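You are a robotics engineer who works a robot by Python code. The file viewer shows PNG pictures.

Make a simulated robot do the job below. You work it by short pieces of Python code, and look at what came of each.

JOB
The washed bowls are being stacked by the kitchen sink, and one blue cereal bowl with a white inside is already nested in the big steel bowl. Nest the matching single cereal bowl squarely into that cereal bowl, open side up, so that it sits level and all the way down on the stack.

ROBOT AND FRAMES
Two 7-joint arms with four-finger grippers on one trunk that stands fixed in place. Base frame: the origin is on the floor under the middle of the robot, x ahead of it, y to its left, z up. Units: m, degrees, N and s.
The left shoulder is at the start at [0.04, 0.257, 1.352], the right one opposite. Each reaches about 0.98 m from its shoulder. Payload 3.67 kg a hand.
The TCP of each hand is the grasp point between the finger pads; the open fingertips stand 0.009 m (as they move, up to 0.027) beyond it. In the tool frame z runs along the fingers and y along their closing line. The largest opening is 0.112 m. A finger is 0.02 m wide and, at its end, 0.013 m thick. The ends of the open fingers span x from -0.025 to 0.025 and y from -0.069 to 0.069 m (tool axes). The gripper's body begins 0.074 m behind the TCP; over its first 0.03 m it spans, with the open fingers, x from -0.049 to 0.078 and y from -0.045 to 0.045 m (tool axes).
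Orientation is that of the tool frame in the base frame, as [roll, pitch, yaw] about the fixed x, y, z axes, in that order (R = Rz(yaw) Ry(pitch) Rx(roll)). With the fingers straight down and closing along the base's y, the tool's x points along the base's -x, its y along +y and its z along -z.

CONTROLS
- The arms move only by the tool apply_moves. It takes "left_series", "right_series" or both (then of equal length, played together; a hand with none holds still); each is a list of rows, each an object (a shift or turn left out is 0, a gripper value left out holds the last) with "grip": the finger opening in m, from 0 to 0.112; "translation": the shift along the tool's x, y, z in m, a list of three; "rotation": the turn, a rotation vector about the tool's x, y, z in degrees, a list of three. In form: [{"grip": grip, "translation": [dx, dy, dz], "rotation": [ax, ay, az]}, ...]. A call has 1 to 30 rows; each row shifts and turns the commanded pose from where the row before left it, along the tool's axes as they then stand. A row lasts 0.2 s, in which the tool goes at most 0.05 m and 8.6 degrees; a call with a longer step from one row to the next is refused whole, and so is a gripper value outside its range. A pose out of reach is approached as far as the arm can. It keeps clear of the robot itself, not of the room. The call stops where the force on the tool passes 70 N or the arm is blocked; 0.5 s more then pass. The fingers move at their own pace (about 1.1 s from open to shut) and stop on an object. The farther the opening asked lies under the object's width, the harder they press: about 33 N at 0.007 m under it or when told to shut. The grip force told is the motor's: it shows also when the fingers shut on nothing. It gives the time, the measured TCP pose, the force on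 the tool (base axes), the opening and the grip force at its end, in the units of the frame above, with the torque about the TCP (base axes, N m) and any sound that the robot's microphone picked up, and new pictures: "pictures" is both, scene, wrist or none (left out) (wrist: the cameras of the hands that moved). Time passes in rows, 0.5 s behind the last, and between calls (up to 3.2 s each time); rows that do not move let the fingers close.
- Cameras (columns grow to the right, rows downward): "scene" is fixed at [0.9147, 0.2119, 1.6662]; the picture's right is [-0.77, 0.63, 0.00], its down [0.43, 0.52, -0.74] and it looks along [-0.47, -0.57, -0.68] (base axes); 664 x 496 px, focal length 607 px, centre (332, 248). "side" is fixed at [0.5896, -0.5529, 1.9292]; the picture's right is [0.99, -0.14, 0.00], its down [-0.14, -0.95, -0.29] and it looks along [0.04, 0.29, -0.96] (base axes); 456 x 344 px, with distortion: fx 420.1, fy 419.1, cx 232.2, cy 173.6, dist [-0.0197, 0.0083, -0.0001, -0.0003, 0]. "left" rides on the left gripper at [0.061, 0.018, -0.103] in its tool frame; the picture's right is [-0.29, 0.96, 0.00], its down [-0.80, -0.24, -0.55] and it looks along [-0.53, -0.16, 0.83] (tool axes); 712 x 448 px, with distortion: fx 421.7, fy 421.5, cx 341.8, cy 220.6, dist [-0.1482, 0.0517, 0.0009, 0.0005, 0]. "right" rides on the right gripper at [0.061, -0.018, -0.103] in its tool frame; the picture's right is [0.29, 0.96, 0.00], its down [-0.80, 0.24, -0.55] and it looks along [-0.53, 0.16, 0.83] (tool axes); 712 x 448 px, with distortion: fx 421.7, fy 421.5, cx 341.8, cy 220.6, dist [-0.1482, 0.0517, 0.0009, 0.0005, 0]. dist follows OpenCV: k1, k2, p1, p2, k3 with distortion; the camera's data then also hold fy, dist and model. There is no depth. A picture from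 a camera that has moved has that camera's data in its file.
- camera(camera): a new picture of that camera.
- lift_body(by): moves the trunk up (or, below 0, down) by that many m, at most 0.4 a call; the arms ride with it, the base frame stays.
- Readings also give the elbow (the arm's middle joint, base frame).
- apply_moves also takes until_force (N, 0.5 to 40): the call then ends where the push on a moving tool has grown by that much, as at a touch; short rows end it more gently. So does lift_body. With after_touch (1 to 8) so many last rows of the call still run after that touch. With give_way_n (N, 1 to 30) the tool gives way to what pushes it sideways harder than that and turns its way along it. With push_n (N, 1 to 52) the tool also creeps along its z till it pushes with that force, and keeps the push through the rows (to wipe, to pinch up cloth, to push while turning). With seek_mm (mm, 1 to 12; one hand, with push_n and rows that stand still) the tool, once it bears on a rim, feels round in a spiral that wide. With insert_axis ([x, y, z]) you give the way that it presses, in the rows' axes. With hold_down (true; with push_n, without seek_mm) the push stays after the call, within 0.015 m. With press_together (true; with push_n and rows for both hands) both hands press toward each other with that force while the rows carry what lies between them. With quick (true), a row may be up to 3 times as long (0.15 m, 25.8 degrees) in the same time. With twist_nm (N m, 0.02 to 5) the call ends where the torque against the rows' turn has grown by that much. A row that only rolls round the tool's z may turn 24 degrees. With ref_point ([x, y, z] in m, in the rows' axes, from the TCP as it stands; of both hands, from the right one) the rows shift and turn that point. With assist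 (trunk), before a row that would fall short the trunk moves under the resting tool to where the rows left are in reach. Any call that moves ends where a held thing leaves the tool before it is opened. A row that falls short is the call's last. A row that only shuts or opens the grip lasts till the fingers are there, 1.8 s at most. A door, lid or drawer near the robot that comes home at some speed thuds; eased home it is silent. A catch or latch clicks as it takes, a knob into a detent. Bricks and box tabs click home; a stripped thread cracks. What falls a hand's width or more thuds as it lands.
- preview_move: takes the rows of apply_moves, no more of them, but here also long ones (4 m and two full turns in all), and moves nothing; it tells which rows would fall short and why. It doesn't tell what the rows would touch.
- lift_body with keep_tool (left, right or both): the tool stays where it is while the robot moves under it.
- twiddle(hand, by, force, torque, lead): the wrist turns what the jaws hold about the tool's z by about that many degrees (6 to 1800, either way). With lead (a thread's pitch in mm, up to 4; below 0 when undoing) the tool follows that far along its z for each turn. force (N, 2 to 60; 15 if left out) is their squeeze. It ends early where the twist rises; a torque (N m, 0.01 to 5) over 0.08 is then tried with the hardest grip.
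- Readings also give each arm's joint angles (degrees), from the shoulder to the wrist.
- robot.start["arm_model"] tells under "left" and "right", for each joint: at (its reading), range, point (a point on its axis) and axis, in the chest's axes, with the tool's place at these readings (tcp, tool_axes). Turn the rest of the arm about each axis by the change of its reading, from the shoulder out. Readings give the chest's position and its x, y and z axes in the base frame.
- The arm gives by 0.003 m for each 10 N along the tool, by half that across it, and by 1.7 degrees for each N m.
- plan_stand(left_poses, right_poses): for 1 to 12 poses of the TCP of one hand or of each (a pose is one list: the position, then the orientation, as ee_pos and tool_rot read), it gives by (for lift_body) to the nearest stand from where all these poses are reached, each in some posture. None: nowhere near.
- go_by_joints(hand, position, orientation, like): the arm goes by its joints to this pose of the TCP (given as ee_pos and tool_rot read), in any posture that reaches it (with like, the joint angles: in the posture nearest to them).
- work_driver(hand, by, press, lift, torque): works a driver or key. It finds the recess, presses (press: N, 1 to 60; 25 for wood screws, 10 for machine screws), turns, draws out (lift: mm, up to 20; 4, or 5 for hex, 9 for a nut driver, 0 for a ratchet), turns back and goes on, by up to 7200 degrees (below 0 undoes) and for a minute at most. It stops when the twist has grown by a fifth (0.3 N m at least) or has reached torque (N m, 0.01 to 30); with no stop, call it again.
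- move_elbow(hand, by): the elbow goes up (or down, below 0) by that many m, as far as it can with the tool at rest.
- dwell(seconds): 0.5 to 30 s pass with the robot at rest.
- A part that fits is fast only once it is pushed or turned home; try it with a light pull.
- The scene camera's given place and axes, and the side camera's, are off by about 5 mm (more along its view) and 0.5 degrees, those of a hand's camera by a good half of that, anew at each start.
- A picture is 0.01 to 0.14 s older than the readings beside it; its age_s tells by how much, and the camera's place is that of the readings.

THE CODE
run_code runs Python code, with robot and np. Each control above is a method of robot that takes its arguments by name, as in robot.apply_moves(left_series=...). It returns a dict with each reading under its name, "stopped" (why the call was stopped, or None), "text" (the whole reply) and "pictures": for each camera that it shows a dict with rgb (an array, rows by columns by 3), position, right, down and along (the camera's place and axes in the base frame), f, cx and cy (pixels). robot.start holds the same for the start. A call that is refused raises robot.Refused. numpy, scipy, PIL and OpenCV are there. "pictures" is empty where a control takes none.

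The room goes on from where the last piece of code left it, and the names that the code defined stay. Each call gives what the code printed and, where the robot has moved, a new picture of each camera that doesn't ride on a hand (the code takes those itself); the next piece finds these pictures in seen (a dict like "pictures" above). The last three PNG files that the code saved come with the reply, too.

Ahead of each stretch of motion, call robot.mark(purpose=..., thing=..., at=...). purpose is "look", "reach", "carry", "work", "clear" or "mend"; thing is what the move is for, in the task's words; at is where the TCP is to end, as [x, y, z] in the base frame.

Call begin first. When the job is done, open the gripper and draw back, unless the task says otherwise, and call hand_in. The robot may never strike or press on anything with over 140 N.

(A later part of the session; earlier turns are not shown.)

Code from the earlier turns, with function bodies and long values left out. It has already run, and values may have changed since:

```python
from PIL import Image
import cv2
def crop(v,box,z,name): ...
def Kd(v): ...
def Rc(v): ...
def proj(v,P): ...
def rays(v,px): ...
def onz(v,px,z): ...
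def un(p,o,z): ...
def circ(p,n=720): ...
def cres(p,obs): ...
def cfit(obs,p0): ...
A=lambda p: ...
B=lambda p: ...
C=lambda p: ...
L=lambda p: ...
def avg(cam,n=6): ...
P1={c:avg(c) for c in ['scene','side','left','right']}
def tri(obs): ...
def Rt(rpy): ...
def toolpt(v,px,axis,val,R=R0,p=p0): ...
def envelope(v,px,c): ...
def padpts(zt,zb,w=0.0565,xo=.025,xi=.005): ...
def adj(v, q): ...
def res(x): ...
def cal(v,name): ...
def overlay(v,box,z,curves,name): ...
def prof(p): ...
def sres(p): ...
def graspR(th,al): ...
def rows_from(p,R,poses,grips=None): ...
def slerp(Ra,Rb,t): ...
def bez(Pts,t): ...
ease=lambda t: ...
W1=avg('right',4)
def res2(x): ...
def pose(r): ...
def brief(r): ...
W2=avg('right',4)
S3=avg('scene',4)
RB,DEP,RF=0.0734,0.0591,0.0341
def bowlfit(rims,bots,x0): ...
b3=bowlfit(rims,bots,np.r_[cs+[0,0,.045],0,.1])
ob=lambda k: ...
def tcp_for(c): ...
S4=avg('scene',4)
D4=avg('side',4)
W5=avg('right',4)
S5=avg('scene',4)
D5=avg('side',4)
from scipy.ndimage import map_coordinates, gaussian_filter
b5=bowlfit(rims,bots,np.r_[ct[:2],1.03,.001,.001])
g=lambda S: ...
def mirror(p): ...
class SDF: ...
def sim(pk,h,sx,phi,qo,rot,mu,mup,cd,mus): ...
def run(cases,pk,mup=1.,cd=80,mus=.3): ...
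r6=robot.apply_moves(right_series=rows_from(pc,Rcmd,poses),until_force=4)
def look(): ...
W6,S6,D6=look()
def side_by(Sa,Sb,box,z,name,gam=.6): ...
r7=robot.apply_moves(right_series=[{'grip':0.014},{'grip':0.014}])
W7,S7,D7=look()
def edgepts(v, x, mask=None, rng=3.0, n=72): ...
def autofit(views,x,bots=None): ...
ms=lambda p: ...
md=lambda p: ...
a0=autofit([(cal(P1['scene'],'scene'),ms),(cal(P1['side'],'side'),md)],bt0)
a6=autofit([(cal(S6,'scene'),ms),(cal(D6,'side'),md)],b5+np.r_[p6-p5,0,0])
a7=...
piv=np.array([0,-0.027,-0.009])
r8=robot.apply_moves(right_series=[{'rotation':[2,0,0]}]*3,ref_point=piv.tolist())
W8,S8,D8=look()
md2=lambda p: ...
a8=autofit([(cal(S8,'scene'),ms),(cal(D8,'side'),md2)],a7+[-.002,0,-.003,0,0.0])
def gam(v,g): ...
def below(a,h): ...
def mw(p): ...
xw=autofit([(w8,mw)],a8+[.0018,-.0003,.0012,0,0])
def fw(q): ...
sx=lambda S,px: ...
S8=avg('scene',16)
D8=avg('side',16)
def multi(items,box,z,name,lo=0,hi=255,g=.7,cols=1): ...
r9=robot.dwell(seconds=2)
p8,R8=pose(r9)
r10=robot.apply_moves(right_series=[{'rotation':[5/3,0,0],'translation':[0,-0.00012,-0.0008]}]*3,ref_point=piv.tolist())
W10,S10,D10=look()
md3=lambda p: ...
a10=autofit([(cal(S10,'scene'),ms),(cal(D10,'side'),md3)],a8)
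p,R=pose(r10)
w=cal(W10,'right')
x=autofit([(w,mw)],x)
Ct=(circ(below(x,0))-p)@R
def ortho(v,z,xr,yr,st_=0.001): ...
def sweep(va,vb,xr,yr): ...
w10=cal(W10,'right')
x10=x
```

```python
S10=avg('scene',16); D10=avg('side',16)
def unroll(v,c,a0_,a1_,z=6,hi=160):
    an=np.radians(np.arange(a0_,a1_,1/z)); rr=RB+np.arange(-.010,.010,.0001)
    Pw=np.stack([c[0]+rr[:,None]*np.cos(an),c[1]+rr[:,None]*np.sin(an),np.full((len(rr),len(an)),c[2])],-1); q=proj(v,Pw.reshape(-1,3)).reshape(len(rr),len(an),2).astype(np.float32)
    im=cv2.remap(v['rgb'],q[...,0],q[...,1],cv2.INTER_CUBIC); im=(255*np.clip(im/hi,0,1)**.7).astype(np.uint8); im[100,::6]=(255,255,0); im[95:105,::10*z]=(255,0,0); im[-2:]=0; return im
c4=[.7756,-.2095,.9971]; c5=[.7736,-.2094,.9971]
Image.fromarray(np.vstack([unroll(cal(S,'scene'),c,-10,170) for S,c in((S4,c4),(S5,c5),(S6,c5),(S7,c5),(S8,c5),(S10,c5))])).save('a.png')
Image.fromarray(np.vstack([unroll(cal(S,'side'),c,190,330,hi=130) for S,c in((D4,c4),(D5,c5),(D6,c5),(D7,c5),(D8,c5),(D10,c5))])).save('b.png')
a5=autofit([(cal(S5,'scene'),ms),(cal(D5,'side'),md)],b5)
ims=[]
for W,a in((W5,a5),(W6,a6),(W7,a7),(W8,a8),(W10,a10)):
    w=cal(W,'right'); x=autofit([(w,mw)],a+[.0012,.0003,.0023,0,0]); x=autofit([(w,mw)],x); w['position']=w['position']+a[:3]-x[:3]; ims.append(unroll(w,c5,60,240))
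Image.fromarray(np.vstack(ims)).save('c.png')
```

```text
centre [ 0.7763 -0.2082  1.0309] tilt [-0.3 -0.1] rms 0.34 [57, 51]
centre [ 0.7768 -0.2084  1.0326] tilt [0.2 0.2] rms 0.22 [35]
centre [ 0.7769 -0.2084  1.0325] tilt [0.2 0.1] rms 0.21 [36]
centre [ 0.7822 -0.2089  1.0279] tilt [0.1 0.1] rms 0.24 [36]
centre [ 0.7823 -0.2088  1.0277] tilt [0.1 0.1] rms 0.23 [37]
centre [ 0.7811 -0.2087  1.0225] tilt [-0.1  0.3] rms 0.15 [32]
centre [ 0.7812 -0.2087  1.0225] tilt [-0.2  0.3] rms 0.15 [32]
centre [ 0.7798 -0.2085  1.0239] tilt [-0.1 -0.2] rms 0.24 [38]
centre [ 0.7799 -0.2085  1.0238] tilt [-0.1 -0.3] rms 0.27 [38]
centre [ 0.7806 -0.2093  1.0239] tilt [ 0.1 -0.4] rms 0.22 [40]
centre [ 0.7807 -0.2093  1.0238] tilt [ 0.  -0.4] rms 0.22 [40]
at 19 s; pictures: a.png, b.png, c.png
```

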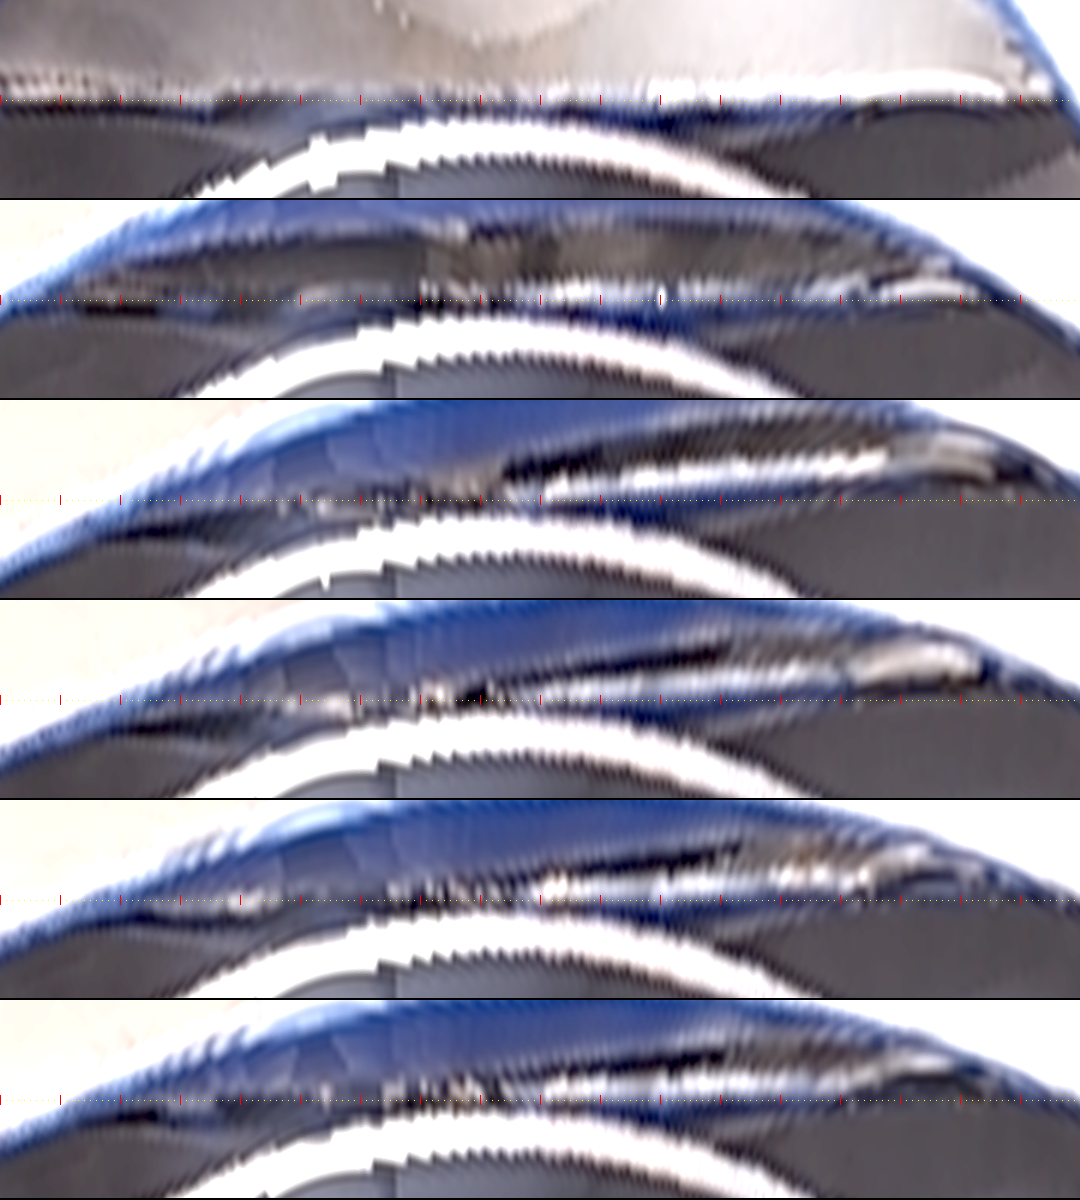

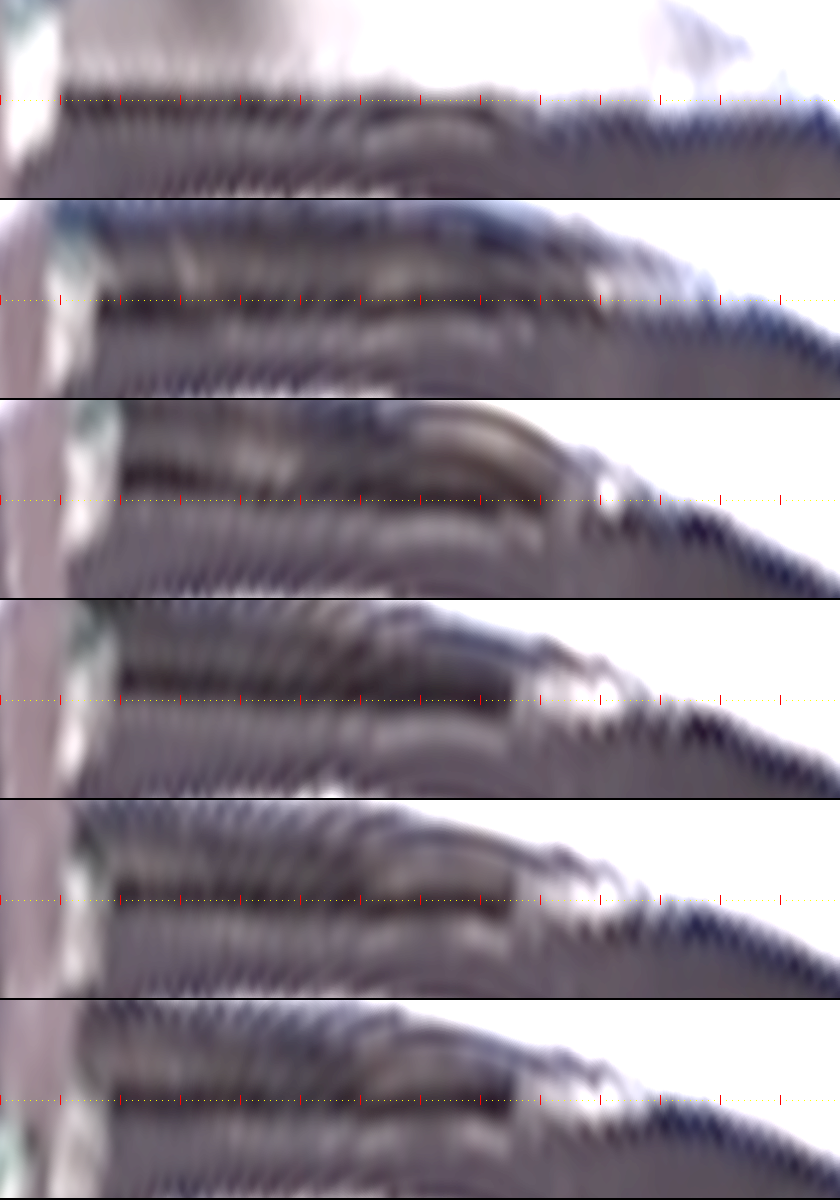

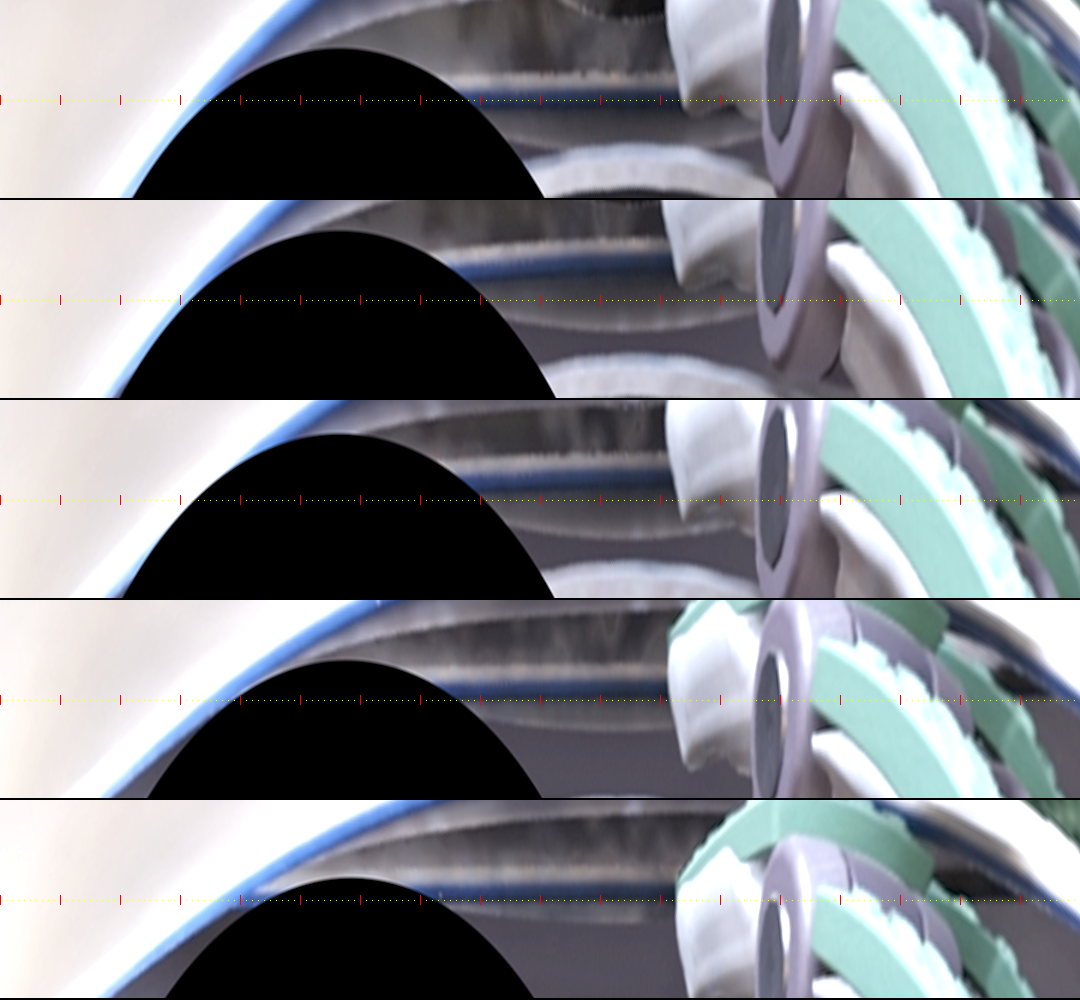

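```python
p10,R10=pose(r10); up=-R10[:,2]
endp=np.array([0.59,-0.30,1.17])
ctrl=[p10+up*0.035,p10+up*0.115,endp]
poses=[(p10+up*d,R10) for d in (.004,.011,.021,.035)]+[(bez(ctrl,t),R10) for t in (.13,.29,.47,.65,.8,.91,.975,1)]
grips=[None]*6+[0.112]*6
rows=rows_from(p10,R10,poses,grips); print(robot.preview_move(right_series=rows)['text'])
robot.mark(purpose='clear',thing='single cereal bowl',at=endp.tolist())
r11=robot.apply_moves(right_series=rows); brief(r11); print(r11['text'][-200:])
W11,S11,D11=look()
a11=autofit([(cal(S11,'scene'),None),(cal(D11,'side'),None)],a10); a00=autofit([(cal(P1['scene'],'scene'),None),(cal(P1['side'],'side'),None)],a0)
```

```text
every row is in reach
{'stopped': None, 't': 21.6, 'right_ee_pos': [0.5902, -0.2992, 1.17], 'right_tool_rot': [171.1, -1.4, 100.0], 'right_ft_force': [0.1, 0.5, -0.5], 'right_moment': [-0.02, -0.01, -0.02], 'right_gripper_width': 0.1114, 'right_grip_force': 0.0, 'right_joint angles': [57.9, 53.3, -44.5, 103.7, 71.7, -103.3, 119.0], 'right_elbow': [0.2447, -0.5283, 1.2494], "right joints allow a turn about the tool's z of": [60.0, -290.0]}
ut the tool's z of: [60.0, -290.0]
trunk travel left (down, up): [-0.471, 0.043]
chest position: [0.0051, -0.0023, 1.3522]
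chest axes: [[1.0, 0.0, -0.0044], [0.0, 1.0, 0.0015], [0.0044, -0.0015, 1.0]]
centre [ 0.7781 -0.209   1.0217] tilt [-0.2  0. ] rms 0.35 [72, 72]
centre [ 0.7756 -0.2095  0.9971] tilt [0.1 0.1] rms 0.22 [72, 72]
at 22 s; pictures: scene, side, b.png, a.png, c.png
```

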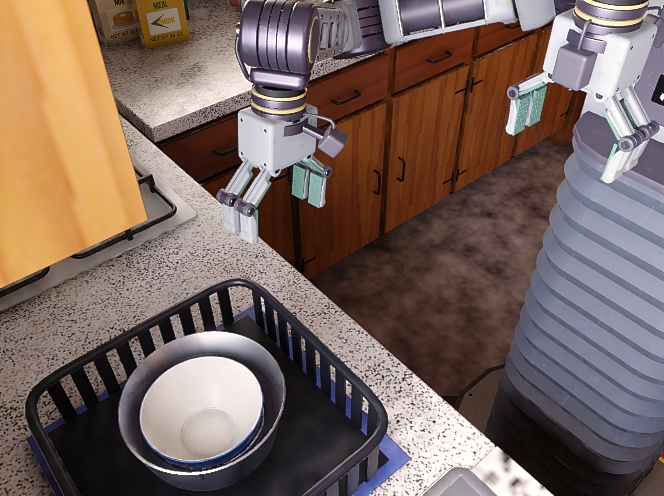

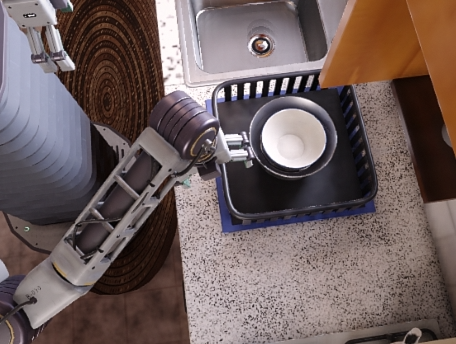

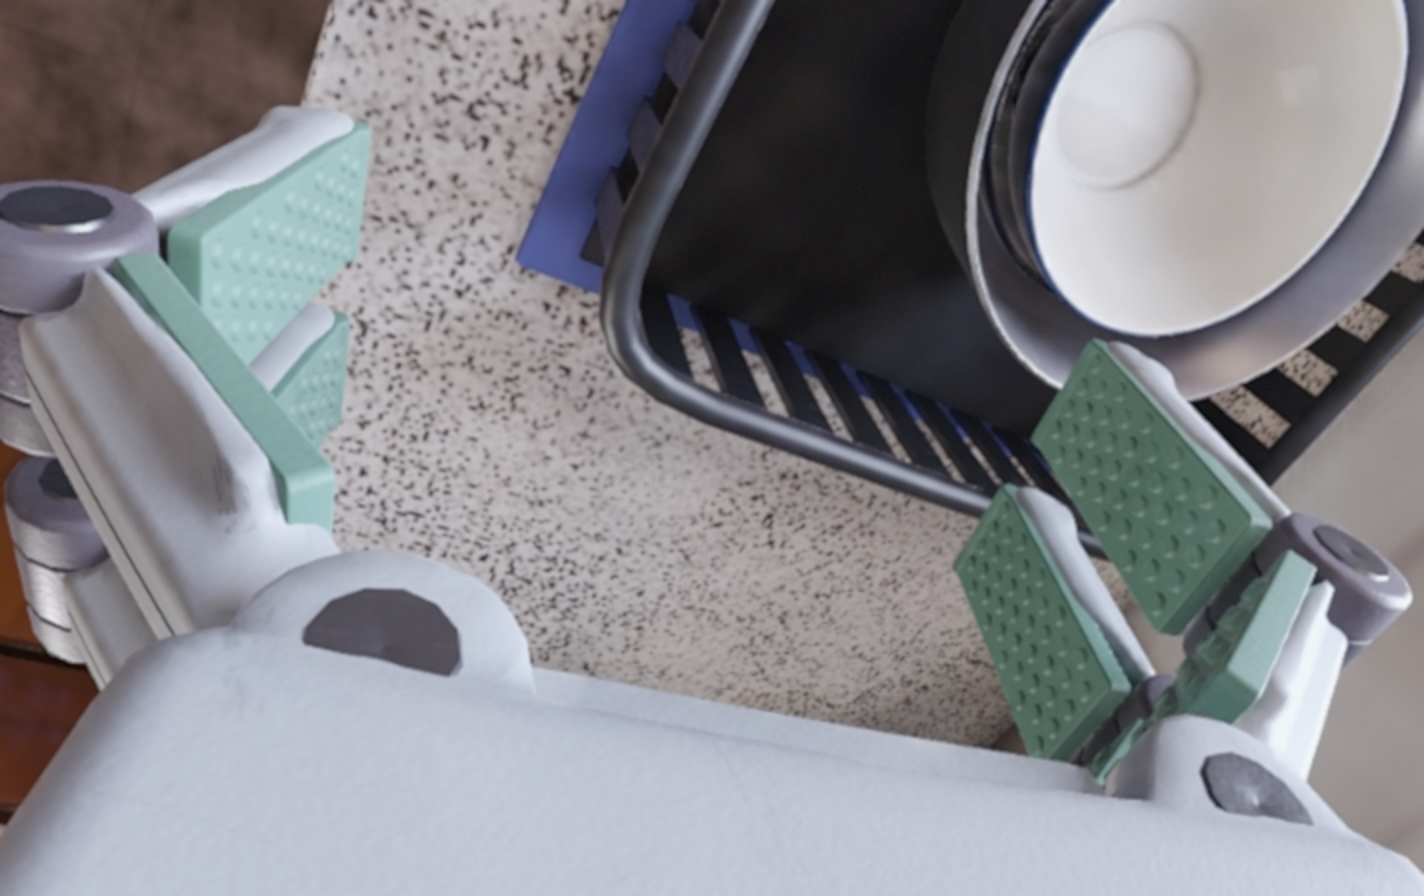

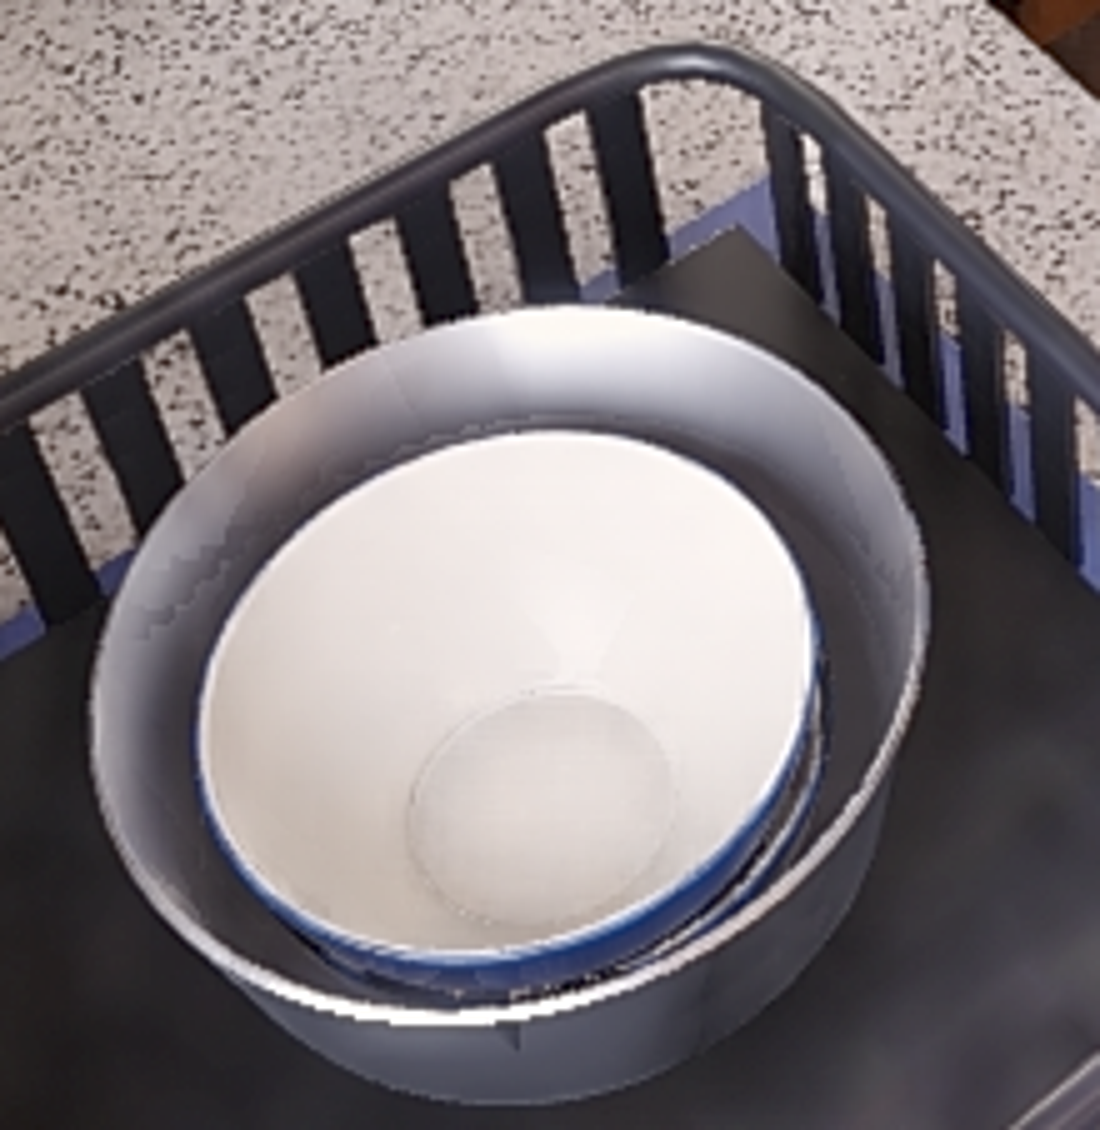

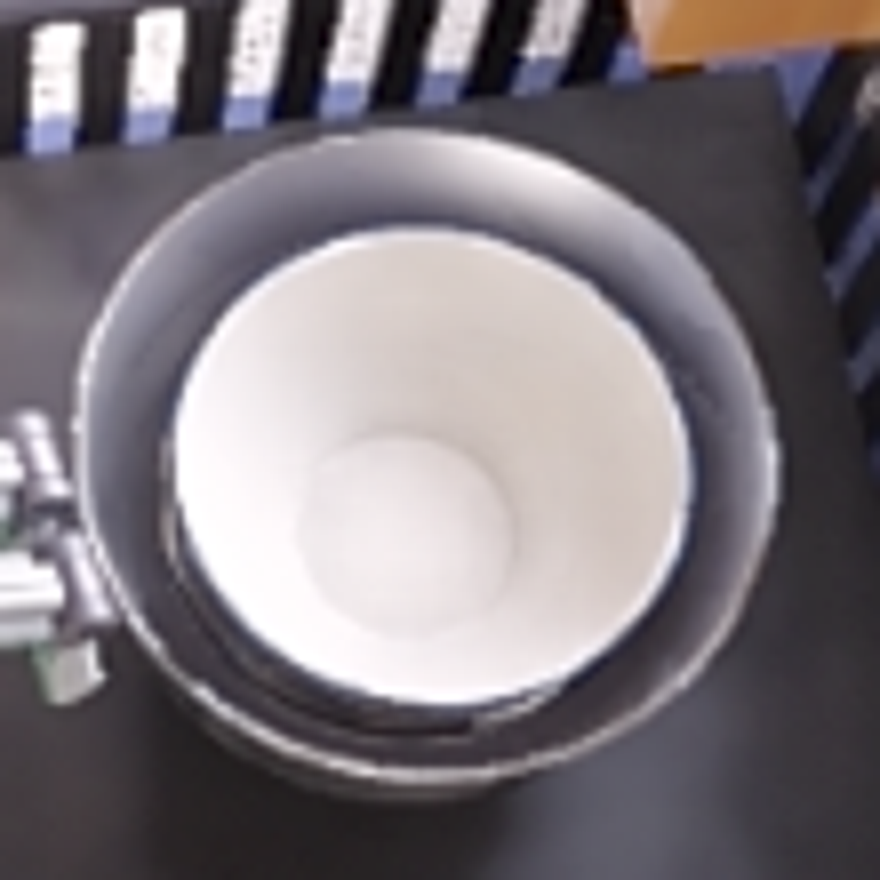

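Request:
hand_in()

```text
Handed in.
```

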